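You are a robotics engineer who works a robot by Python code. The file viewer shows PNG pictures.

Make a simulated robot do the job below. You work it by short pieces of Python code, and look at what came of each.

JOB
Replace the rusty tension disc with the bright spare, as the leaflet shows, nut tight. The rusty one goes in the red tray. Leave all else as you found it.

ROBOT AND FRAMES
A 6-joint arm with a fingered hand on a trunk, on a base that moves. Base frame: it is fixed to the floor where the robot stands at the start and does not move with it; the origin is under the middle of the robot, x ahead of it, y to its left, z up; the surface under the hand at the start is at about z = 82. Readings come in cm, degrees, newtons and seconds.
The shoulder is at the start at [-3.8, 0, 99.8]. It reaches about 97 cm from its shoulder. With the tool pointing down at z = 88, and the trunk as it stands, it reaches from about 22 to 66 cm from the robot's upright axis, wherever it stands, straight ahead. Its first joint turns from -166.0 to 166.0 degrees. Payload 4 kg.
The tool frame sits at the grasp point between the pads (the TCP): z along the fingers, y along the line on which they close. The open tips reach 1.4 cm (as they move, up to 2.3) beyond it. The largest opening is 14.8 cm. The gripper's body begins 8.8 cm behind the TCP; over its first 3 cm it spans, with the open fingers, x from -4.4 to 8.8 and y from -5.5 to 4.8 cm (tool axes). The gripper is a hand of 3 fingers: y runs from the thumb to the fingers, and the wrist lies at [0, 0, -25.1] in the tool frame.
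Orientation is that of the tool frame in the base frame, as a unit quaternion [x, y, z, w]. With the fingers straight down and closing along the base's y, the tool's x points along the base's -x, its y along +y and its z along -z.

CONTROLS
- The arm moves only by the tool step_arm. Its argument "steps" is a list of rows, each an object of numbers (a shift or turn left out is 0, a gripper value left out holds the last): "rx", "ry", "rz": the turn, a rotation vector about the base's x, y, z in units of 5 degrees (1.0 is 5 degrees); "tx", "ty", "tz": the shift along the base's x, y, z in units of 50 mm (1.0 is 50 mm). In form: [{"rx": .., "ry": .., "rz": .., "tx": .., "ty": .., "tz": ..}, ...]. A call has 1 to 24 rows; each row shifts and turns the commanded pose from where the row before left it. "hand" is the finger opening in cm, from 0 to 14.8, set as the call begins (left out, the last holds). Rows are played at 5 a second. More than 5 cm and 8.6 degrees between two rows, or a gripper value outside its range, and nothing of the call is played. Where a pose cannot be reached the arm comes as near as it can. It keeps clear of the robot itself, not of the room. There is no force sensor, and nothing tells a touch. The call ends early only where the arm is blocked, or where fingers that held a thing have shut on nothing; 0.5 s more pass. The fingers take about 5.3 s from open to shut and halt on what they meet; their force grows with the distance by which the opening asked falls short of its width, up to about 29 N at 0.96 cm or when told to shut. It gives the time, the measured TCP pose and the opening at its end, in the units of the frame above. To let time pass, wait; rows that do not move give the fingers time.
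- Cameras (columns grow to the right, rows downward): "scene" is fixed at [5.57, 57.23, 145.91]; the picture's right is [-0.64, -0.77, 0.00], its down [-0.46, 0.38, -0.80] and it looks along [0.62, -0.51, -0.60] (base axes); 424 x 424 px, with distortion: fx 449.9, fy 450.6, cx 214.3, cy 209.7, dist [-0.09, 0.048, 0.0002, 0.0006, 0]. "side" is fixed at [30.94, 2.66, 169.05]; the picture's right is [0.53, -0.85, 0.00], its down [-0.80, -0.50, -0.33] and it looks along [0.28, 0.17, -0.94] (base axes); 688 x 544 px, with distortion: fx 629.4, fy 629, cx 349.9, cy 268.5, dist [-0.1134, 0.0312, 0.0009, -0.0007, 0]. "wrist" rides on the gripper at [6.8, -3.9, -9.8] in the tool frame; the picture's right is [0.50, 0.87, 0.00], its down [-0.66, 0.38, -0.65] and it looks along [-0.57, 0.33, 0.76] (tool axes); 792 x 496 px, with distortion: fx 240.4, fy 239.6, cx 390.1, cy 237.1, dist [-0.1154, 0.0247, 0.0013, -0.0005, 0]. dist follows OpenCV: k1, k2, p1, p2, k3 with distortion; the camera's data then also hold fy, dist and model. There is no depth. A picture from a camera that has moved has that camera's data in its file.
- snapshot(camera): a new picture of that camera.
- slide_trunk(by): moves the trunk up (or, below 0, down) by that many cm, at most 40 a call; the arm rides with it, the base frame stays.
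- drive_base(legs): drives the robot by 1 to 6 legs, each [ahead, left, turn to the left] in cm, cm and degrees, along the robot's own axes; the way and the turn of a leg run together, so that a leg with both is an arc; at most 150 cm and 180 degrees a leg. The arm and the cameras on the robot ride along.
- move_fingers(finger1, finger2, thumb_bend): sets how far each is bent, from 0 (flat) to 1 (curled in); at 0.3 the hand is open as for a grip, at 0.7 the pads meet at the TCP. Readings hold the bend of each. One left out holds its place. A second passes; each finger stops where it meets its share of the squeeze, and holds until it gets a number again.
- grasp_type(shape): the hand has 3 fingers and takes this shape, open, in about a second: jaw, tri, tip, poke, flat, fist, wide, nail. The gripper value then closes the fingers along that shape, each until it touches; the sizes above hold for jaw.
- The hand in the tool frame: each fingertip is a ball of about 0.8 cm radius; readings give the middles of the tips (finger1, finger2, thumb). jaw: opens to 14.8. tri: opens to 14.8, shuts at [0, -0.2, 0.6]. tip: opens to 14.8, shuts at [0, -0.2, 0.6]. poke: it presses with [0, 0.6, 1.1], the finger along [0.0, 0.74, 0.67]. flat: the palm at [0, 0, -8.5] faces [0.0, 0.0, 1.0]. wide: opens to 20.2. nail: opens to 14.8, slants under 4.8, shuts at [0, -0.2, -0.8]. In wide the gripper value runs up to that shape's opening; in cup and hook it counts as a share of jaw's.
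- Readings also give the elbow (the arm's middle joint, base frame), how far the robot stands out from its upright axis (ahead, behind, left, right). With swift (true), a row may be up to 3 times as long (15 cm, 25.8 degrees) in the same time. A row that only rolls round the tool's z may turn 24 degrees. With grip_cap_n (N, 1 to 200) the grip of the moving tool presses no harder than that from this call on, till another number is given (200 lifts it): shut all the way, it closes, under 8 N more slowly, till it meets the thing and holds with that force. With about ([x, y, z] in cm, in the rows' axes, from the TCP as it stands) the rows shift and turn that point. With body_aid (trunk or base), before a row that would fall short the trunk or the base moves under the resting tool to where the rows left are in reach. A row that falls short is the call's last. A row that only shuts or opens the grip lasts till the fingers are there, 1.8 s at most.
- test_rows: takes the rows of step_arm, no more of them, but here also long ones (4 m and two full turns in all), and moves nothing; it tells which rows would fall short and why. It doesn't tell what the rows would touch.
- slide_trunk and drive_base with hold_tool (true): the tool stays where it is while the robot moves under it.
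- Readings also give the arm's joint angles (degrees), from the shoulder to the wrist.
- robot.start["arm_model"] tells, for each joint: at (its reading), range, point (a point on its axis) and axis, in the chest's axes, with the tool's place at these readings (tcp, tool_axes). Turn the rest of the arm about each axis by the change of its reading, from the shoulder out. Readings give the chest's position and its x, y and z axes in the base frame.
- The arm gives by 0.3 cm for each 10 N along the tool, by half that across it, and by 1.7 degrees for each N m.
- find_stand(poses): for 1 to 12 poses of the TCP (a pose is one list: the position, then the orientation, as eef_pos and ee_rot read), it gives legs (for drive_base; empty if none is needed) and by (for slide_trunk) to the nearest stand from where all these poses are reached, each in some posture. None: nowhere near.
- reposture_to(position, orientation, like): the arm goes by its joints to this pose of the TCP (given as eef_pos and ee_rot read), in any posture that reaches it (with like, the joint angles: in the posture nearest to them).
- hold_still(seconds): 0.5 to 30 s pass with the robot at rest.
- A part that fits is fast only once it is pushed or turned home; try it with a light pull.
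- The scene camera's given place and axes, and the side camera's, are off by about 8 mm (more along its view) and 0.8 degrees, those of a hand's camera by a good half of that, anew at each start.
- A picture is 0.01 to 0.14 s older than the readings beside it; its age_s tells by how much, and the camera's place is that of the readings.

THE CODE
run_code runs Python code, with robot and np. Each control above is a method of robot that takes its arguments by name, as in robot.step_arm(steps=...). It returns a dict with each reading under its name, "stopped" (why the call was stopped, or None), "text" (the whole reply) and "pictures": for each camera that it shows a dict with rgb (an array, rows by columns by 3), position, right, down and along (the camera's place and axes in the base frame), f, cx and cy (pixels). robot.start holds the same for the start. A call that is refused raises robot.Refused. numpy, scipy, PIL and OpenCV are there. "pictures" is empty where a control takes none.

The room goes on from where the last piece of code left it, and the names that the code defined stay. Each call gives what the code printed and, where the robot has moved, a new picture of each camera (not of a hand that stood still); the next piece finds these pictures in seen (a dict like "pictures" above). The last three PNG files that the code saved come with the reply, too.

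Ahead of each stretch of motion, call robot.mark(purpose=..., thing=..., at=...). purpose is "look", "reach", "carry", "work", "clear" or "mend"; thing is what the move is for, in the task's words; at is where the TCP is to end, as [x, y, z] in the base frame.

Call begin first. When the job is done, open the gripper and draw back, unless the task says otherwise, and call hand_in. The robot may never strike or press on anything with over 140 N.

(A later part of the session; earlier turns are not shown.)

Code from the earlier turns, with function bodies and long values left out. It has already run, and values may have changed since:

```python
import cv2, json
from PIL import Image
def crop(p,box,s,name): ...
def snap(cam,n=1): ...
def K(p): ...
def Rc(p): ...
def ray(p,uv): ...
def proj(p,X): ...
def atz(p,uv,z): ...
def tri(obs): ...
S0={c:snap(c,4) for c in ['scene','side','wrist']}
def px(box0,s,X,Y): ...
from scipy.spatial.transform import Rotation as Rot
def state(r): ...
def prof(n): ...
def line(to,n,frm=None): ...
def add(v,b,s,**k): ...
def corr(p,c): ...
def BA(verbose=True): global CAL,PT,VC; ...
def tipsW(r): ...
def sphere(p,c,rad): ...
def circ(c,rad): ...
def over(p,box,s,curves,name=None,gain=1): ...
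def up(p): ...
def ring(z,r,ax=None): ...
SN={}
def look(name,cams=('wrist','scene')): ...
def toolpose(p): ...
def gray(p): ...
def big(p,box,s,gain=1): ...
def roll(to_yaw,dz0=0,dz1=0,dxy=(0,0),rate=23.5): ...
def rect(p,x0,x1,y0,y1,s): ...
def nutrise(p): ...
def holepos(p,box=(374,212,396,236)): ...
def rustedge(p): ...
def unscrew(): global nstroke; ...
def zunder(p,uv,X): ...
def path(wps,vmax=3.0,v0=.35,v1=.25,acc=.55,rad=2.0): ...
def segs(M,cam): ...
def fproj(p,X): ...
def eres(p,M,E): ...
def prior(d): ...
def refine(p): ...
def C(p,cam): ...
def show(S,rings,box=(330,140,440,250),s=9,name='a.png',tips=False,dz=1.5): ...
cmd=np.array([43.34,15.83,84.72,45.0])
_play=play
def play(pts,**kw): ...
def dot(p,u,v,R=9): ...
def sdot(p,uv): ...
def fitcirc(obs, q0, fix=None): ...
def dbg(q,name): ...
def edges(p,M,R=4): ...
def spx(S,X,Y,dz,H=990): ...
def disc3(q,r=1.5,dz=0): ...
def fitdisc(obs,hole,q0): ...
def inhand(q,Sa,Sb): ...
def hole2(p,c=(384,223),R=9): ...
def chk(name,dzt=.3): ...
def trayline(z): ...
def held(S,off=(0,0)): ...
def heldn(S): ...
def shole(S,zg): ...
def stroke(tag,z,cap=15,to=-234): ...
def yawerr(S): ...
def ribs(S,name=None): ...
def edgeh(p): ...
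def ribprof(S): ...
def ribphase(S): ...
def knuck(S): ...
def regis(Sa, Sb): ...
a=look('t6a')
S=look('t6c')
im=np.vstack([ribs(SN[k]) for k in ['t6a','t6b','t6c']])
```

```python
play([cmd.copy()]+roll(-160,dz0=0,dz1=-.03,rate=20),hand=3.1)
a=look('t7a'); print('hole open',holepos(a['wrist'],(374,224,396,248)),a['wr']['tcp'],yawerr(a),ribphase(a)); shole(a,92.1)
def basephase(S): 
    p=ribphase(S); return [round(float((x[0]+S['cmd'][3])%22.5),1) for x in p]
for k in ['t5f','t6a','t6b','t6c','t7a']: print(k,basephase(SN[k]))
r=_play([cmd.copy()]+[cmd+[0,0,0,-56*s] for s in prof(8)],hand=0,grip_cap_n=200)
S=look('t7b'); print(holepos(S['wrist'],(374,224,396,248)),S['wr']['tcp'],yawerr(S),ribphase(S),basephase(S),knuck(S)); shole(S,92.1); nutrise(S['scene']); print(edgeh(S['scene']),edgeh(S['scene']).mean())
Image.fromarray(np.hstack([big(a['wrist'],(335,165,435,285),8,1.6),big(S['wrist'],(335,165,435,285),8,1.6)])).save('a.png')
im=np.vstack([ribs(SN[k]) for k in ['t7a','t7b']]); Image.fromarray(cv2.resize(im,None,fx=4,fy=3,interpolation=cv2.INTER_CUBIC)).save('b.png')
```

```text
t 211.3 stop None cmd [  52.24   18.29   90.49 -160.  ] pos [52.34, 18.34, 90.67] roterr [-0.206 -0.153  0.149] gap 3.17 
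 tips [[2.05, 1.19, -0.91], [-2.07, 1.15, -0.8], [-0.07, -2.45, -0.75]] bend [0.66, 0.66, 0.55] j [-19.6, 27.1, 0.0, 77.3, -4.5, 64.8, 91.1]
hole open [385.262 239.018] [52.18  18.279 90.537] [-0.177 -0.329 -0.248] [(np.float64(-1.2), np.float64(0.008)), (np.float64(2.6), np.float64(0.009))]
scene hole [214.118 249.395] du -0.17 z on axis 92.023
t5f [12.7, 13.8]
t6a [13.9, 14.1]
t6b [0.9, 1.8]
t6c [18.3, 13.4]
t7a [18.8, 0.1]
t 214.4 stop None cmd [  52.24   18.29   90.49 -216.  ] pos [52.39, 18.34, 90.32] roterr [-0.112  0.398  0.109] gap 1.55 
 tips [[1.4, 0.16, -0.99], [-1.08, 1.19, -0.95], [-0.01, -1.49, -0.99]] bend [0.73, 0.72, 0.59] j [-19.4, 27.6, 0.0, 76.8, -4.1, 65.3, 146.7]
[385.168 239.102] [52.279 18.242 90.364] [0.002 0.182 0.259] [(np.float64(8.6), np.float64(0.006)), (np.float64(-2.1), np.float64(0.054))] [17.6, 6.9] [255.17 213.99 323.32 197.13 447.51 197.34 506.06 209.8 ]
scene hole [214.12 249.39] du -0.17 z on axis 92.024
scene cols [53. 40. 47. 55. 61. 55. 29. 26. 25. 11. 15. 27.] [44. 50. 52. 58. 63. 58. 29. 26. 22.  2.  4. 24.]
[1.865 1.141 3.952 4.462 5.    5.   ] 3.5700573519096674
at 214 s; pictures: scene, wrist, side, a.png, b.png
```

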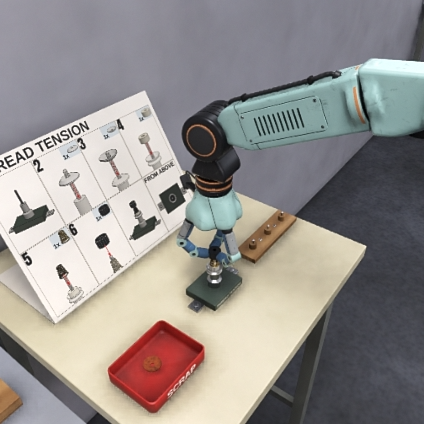

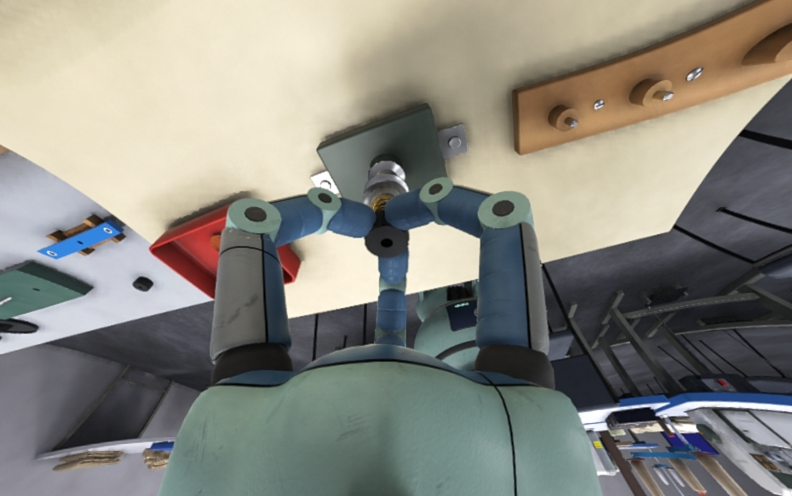

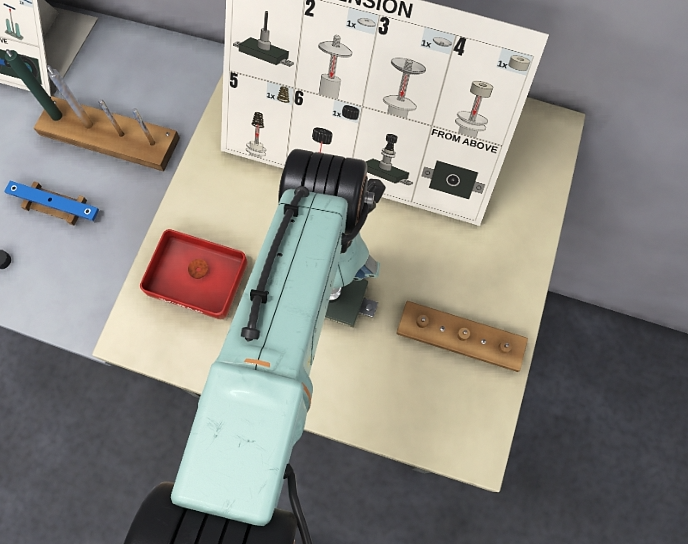

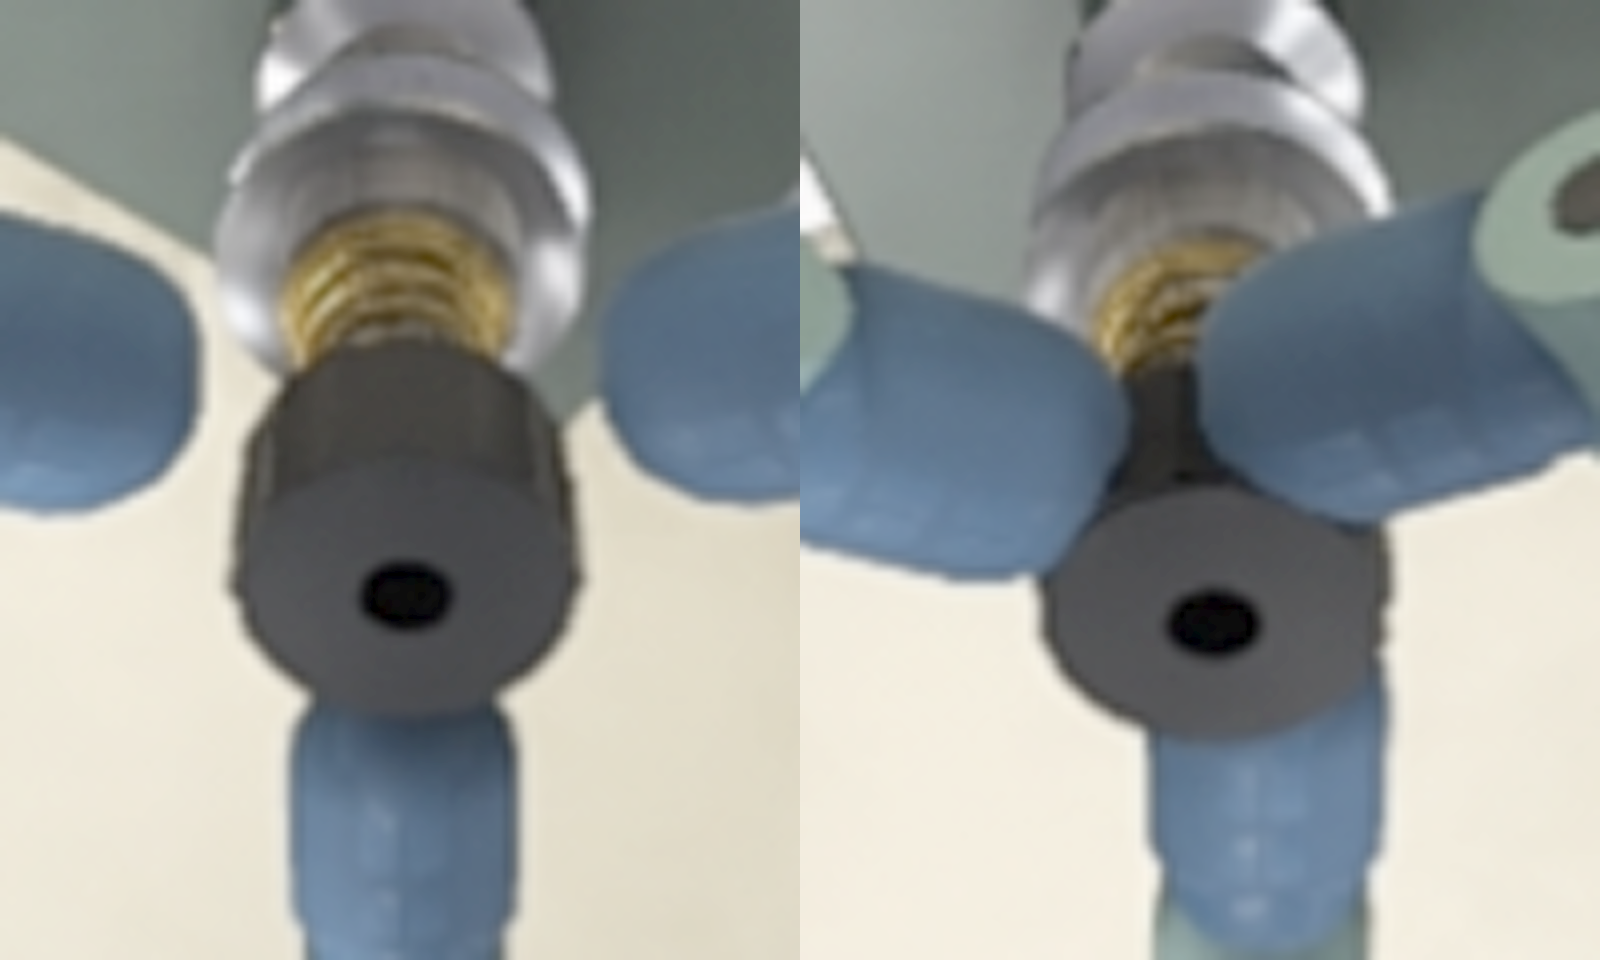

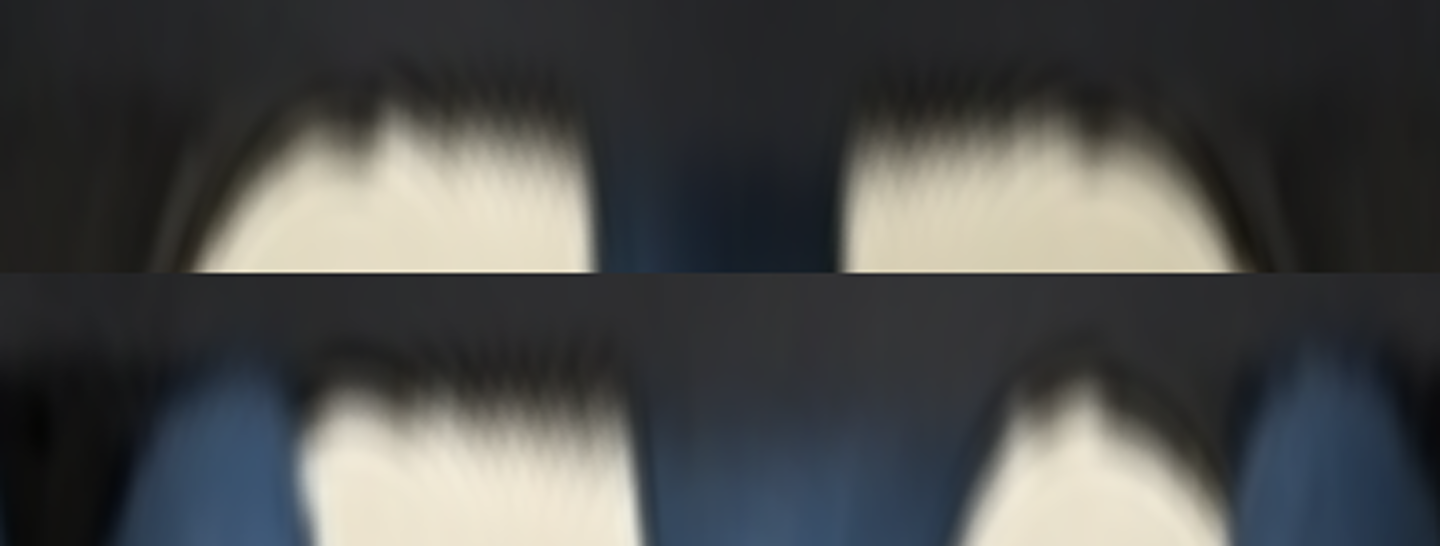

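```python
r=_play([cmd+[0,0,0,-11*s] for s in prof(2)])
S=look('t7c'); print(holepos(S['wrist'],(374,224,396,248)),S['wr']['tcp'],yawerr(S),ribphase(S),basephase(S),knuck(S)); shole(S,92.1); nutrise(S['scene']); print(edgeh(S['scene']),edgeh(S['scene']).mean())
Image.fromarray(np.hstack([big(SN['t7b']['wrist'],(335,165,435,285),8,1.6),big(S['wrist'],(335,165,435,285),8,1.6)])).save('a.png')
im=np.vstack([np.roll(ribs(SN[k]),int(round(SN[k]['cmd'][3]+216)),axis=1) for k in ['t6c','t7a','t7b','t7c']]); Image.fromarray(cv2.resize(im,None,fx=4,fy=3,interpolation=cv2.INTER_CUBIC)).save('b.png')
```

```text
t 215.3 stop None cmd [  52.24   18.29   90.49 -227.  ] pos [52.4, 18.22, 90.4] roterr [-0.059  0.151  0.738] gap 1.49 
 tips [[1.4, 0.16, -0.99], [-1.18, 1.07, -0.81], [-0.01, -1.49, -0.99]] bend [0.73, 0.72, 0.59] j [-19.4, 27.4, 0.0, 77.2, -4.3, 64.7, 157.2]
[384.932 240.547] [51.988 18.108 90.29 ] [-0.116 -0.701  1.439] [(np.float64(-4.5), np.float64(0.009)), (np.float64(-3.5), np.float64(0.042))] [16.0, 17.0] [255.35 214.03 323.43 197.18 447.72 197.23 505.49 210.  ]
scene hole [214.146 249.427] du -0.15 z on axis 92.015
scene cols [177. 159.  97.  44.  42.  47.  31.  29.  27.  13.  17.  30.] [158.  82.  41.  44.  54.  53.  31.  29.  24.   2.   6.  28.]
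[4.664 2.799 2.525 1.752 2.167 4.6  ] 3.084440208417208
at 215 s; pictures: scene, wrist, side, a.png, b.png
```

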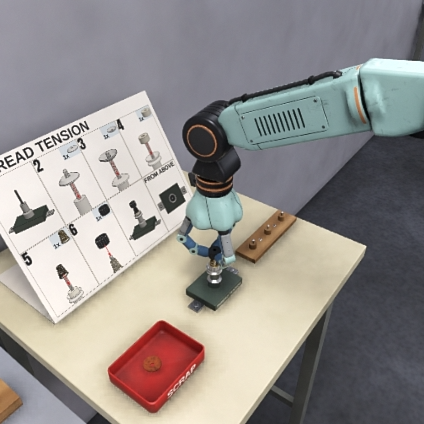

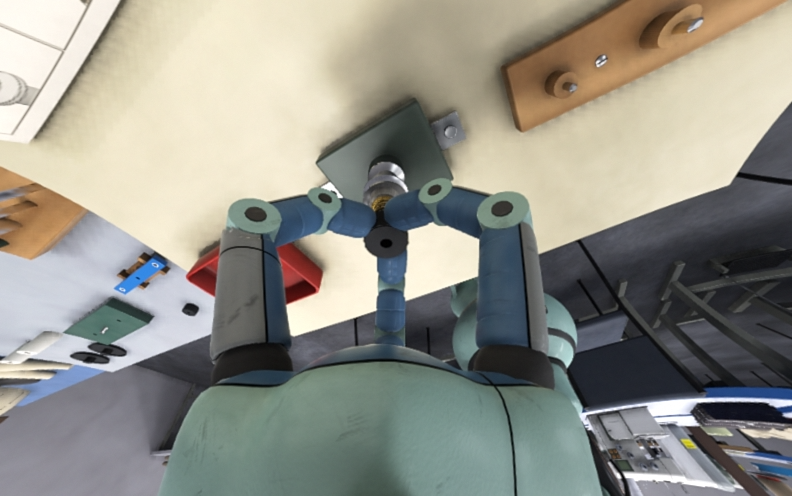

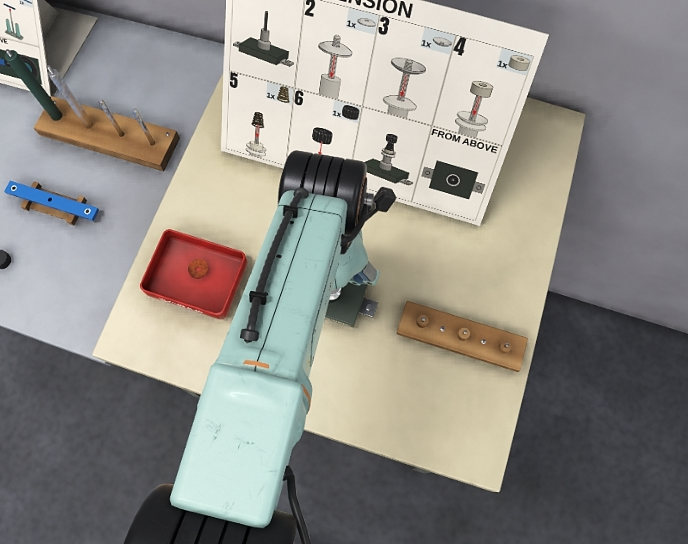

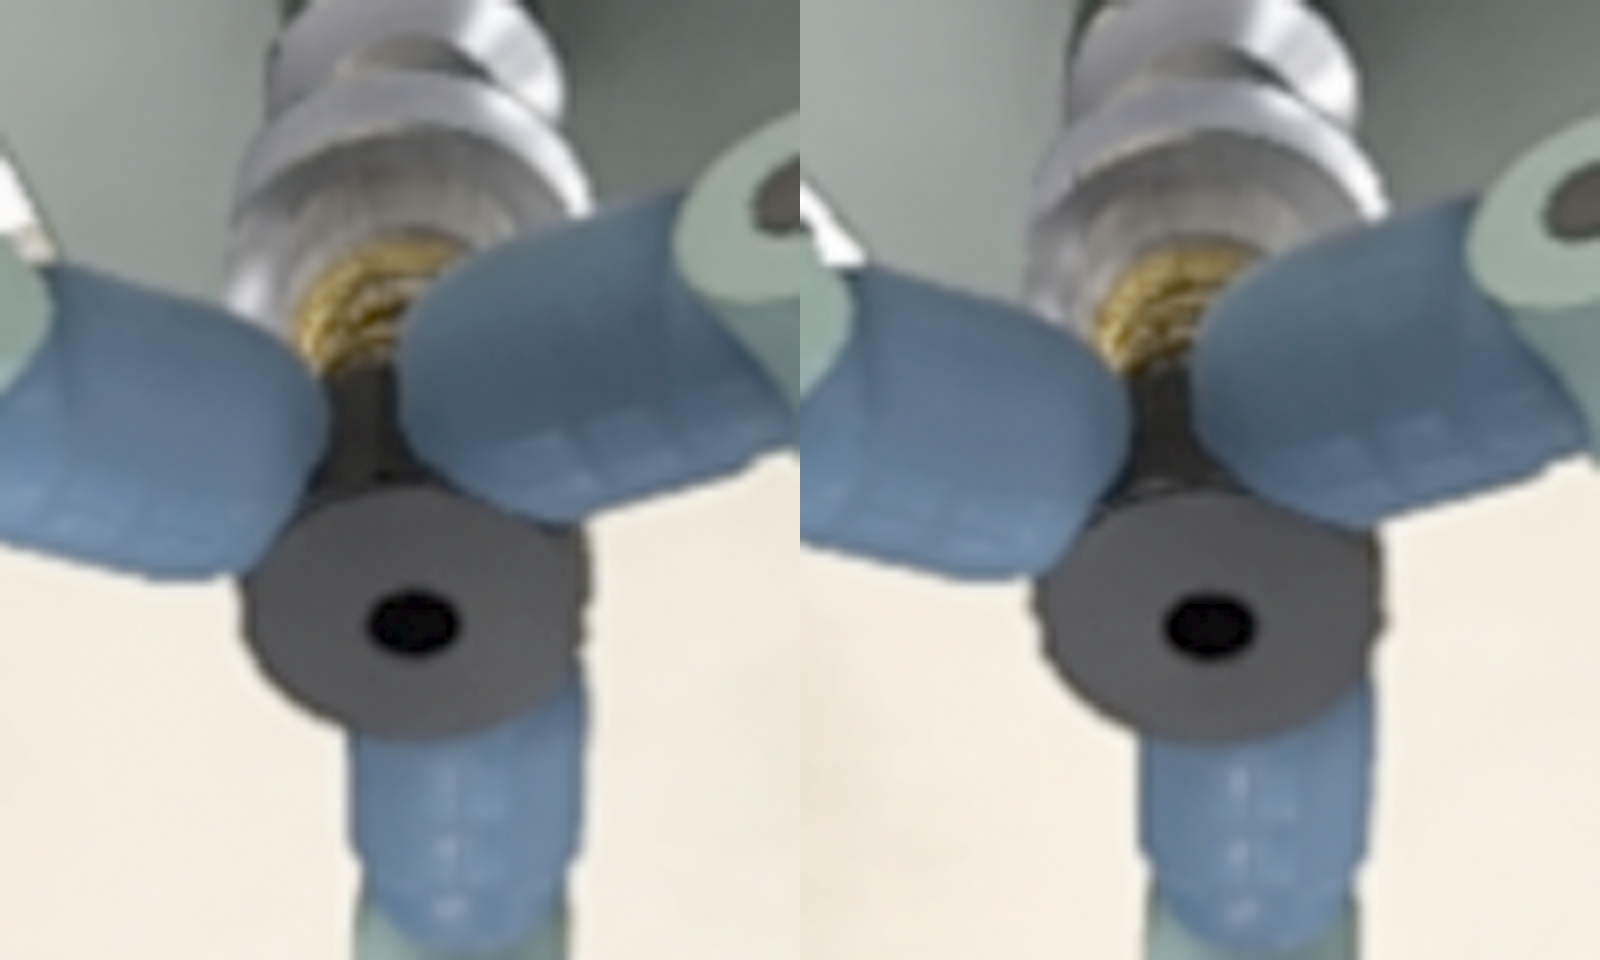

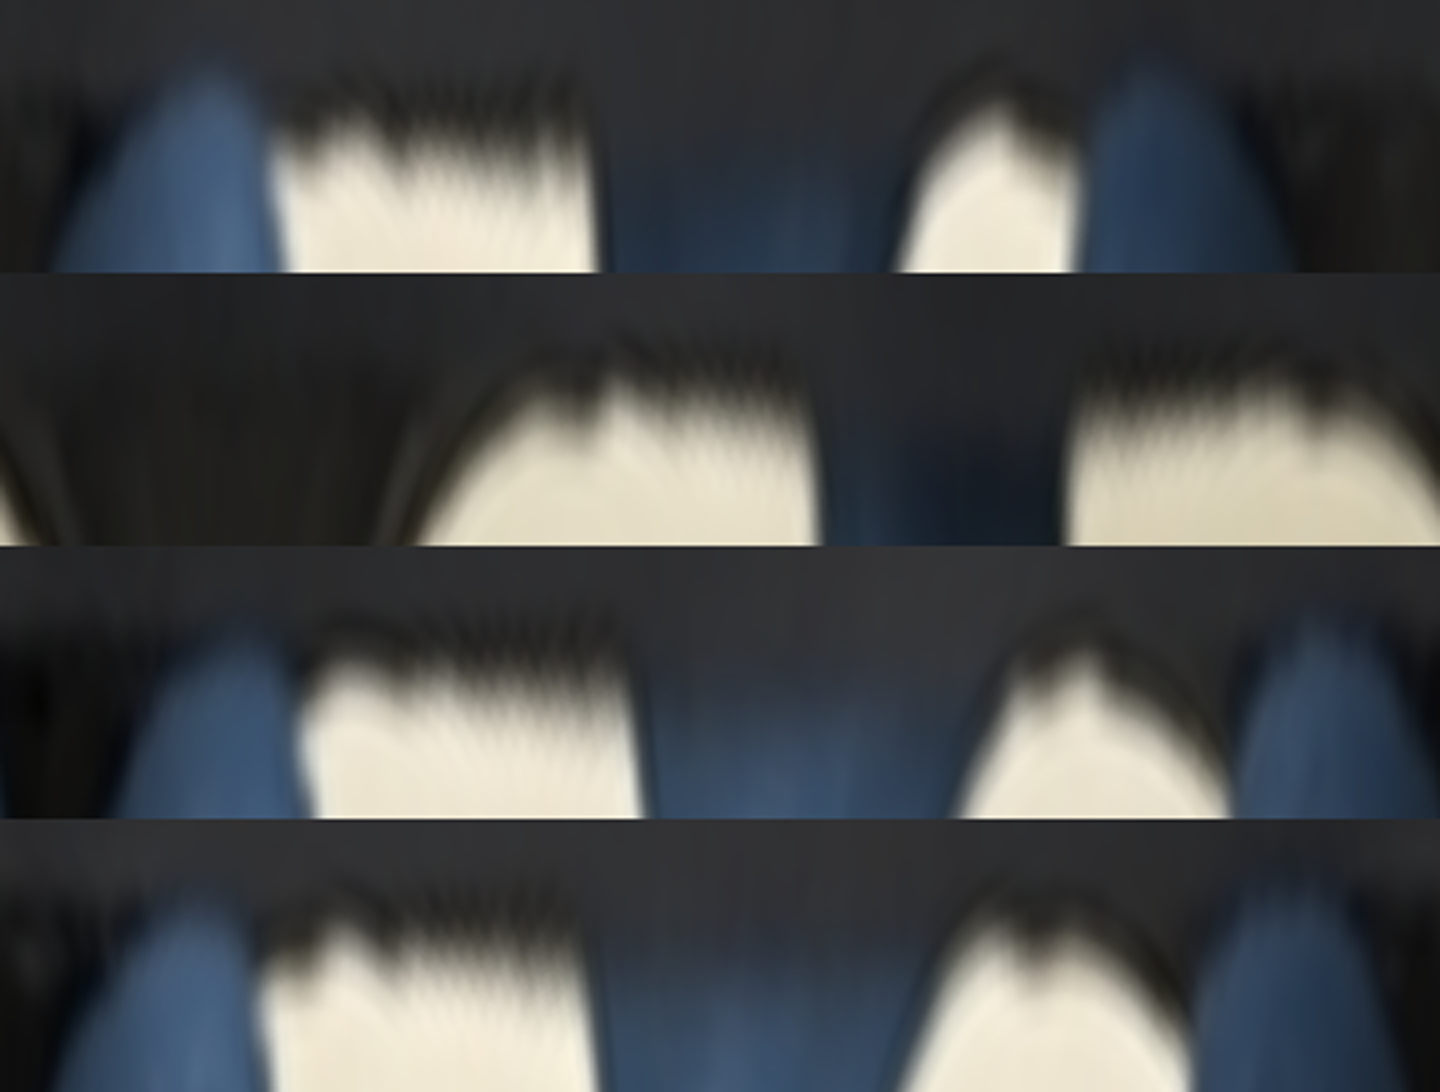

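```python
robot.mark(purpose='clear',thing='nut',at=[44,4,103])
play([cmd.copy()],hand=4.2)
S=look('z0'); print(basephase(S),edgeh(S['scene']).mean()); shole(S,92.1)
pts=path([[52.24,18.29,97.5,-215],[44,4,103,-165]],vmax=2.8,v0=.35,v1=.3,acc=.5,rad=3)
print(len(pts)); assert len(pts)<=24
play(pts,hand=8)
F={c:snap(c,4) for c in ['scene','side','wrist']}
print(edgeh(F['scene']).mean(),edgeh(S0['scene']).mean())
Image.fromarray(np.hstack([big(S0['scene'],(190,236,245,315),10,1.2),big(F['scene'],(190,236,245,315),10,1.2),cv2.resize(big(S['wrist'],(340,140,430,270),6,1.3),(547,790))])).save('a.png')
Image.fromarray(np.vstack([big(S0['side'],(0,130,600,420),3),big(F['side'],(0,130,600,420),3)])).save('b.png')
```

```text
t 216.6 stop None cmd [  52.24   18.29   90.49 -227.  ] pos [52.23, 18.25, 90.49] roterr [-0.151 -0.059 -0.134] gap 4.16 
 tips [[2.6, 1.44, -0.74], [-2.45, 1.46, -0.77], [0.0, -2.95, -0.83]] bend [0.62, 0.62, 0.51] j [-19.5, 27.2, 0.0, 77.2, -4.4, 64.9, 158.1]
[19.3, 20.1] 4.760718329969358
scene hole [214.158 249.382] du -0.13 z on axis 92.026
17
t 220.5 stop None cmd [  44.    4.  103. -165.] pos [43.8, 4.11, 103.23] roterr [ 0.03  -0.227 -0.053] gap 7.94 
 tips [[4.08, 2.36, 0.6], [-4.1, 2.4, 0.61], [-0.01, -4.65, 0.57]] bend [0.48, 0.48, 0.48] j [-5.7, 3.9, 0.0, 92.1, -1.3, 72.4, 80.9]
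4.950282138093773 4.59784113095646
at 220 s; pictures: scene, wrist, side, a.png, b.png
```

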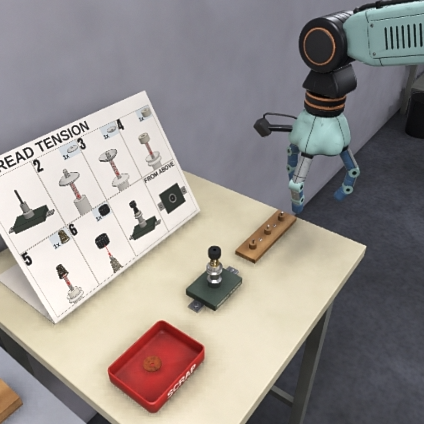

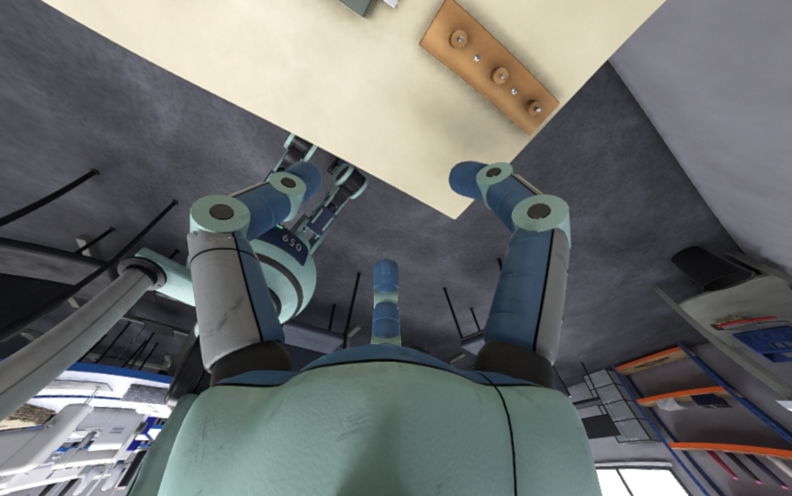

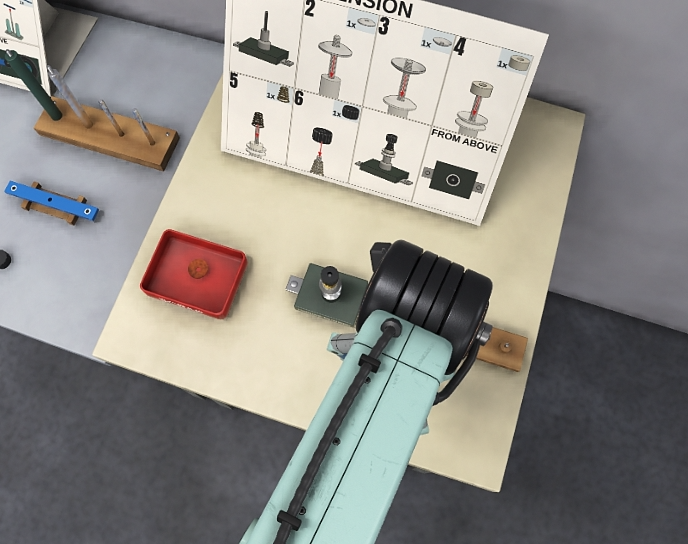

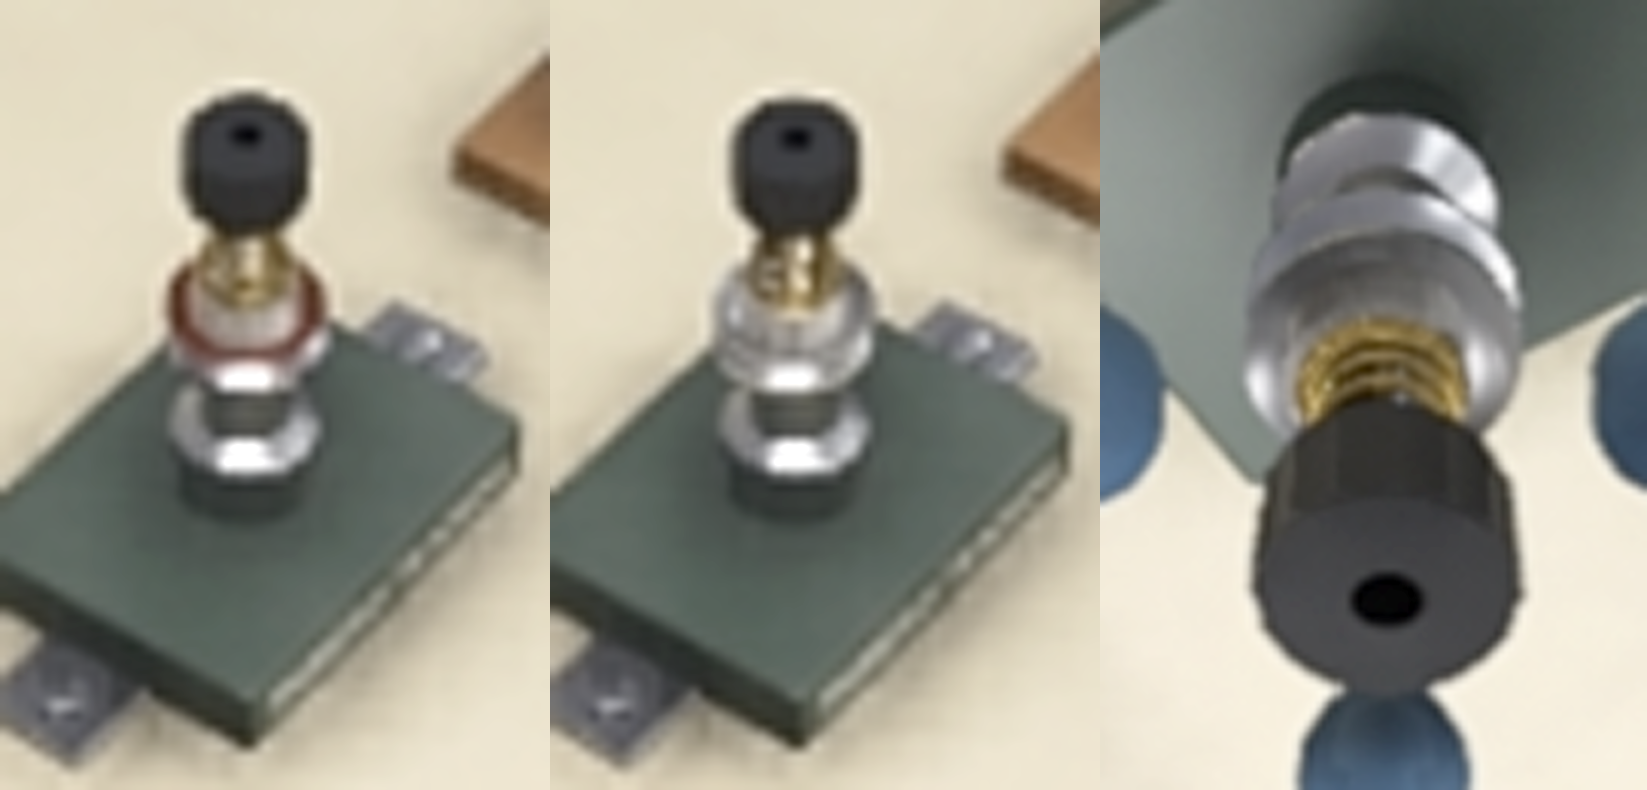

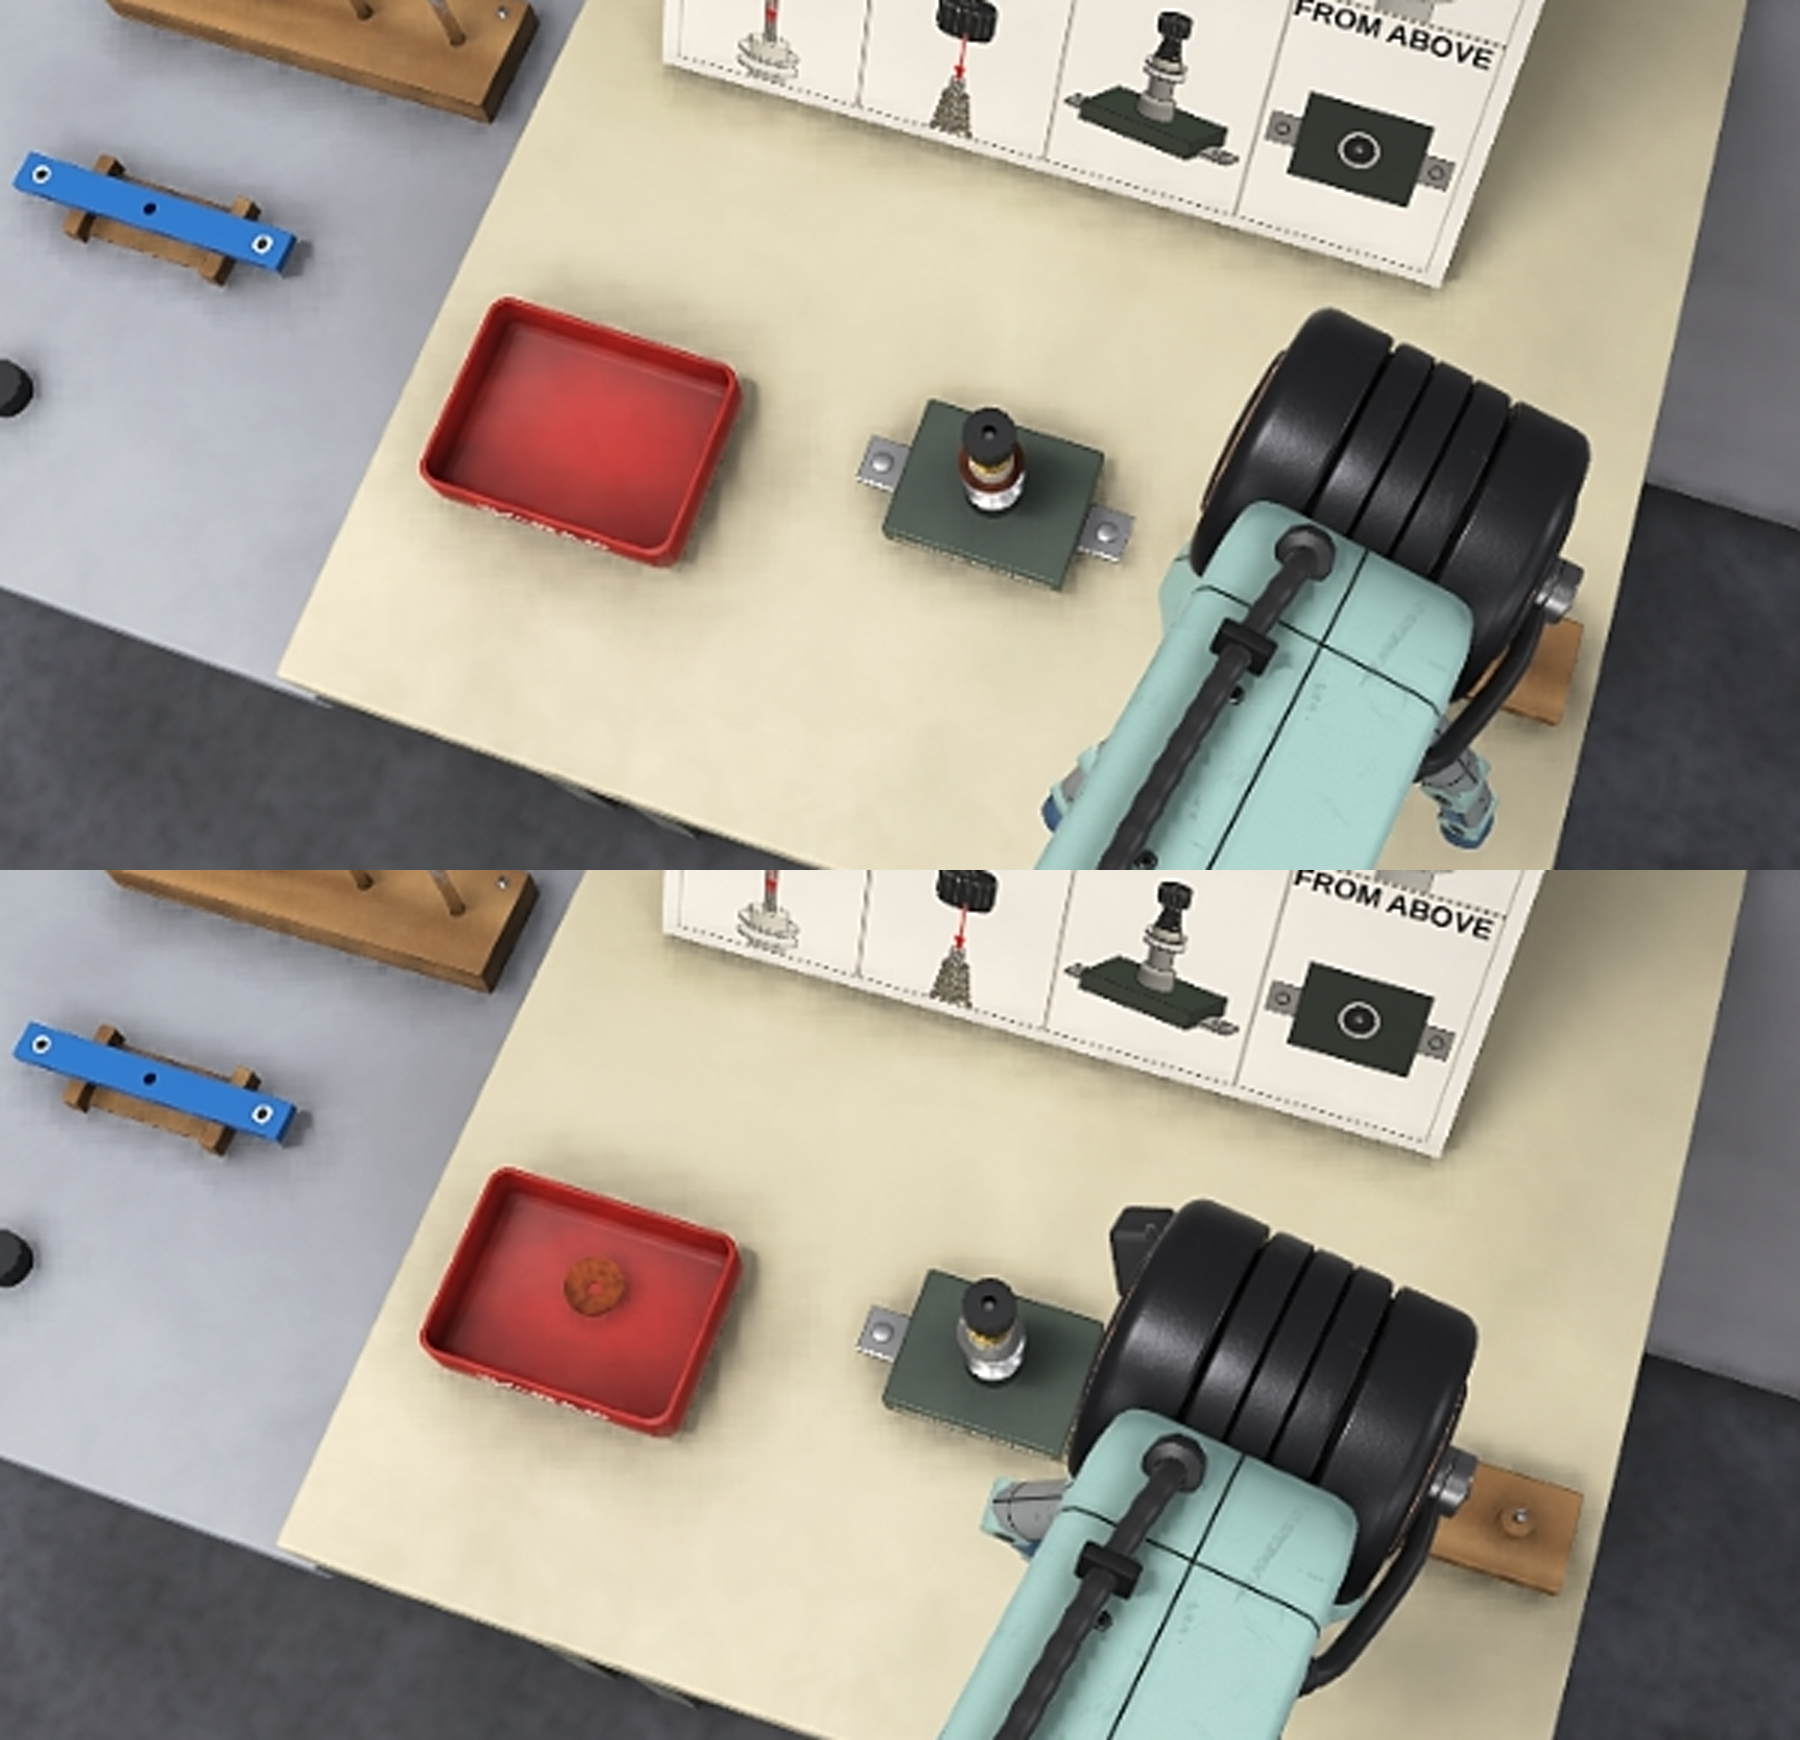

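Request:
hand_in()

```text
Handed in.
```

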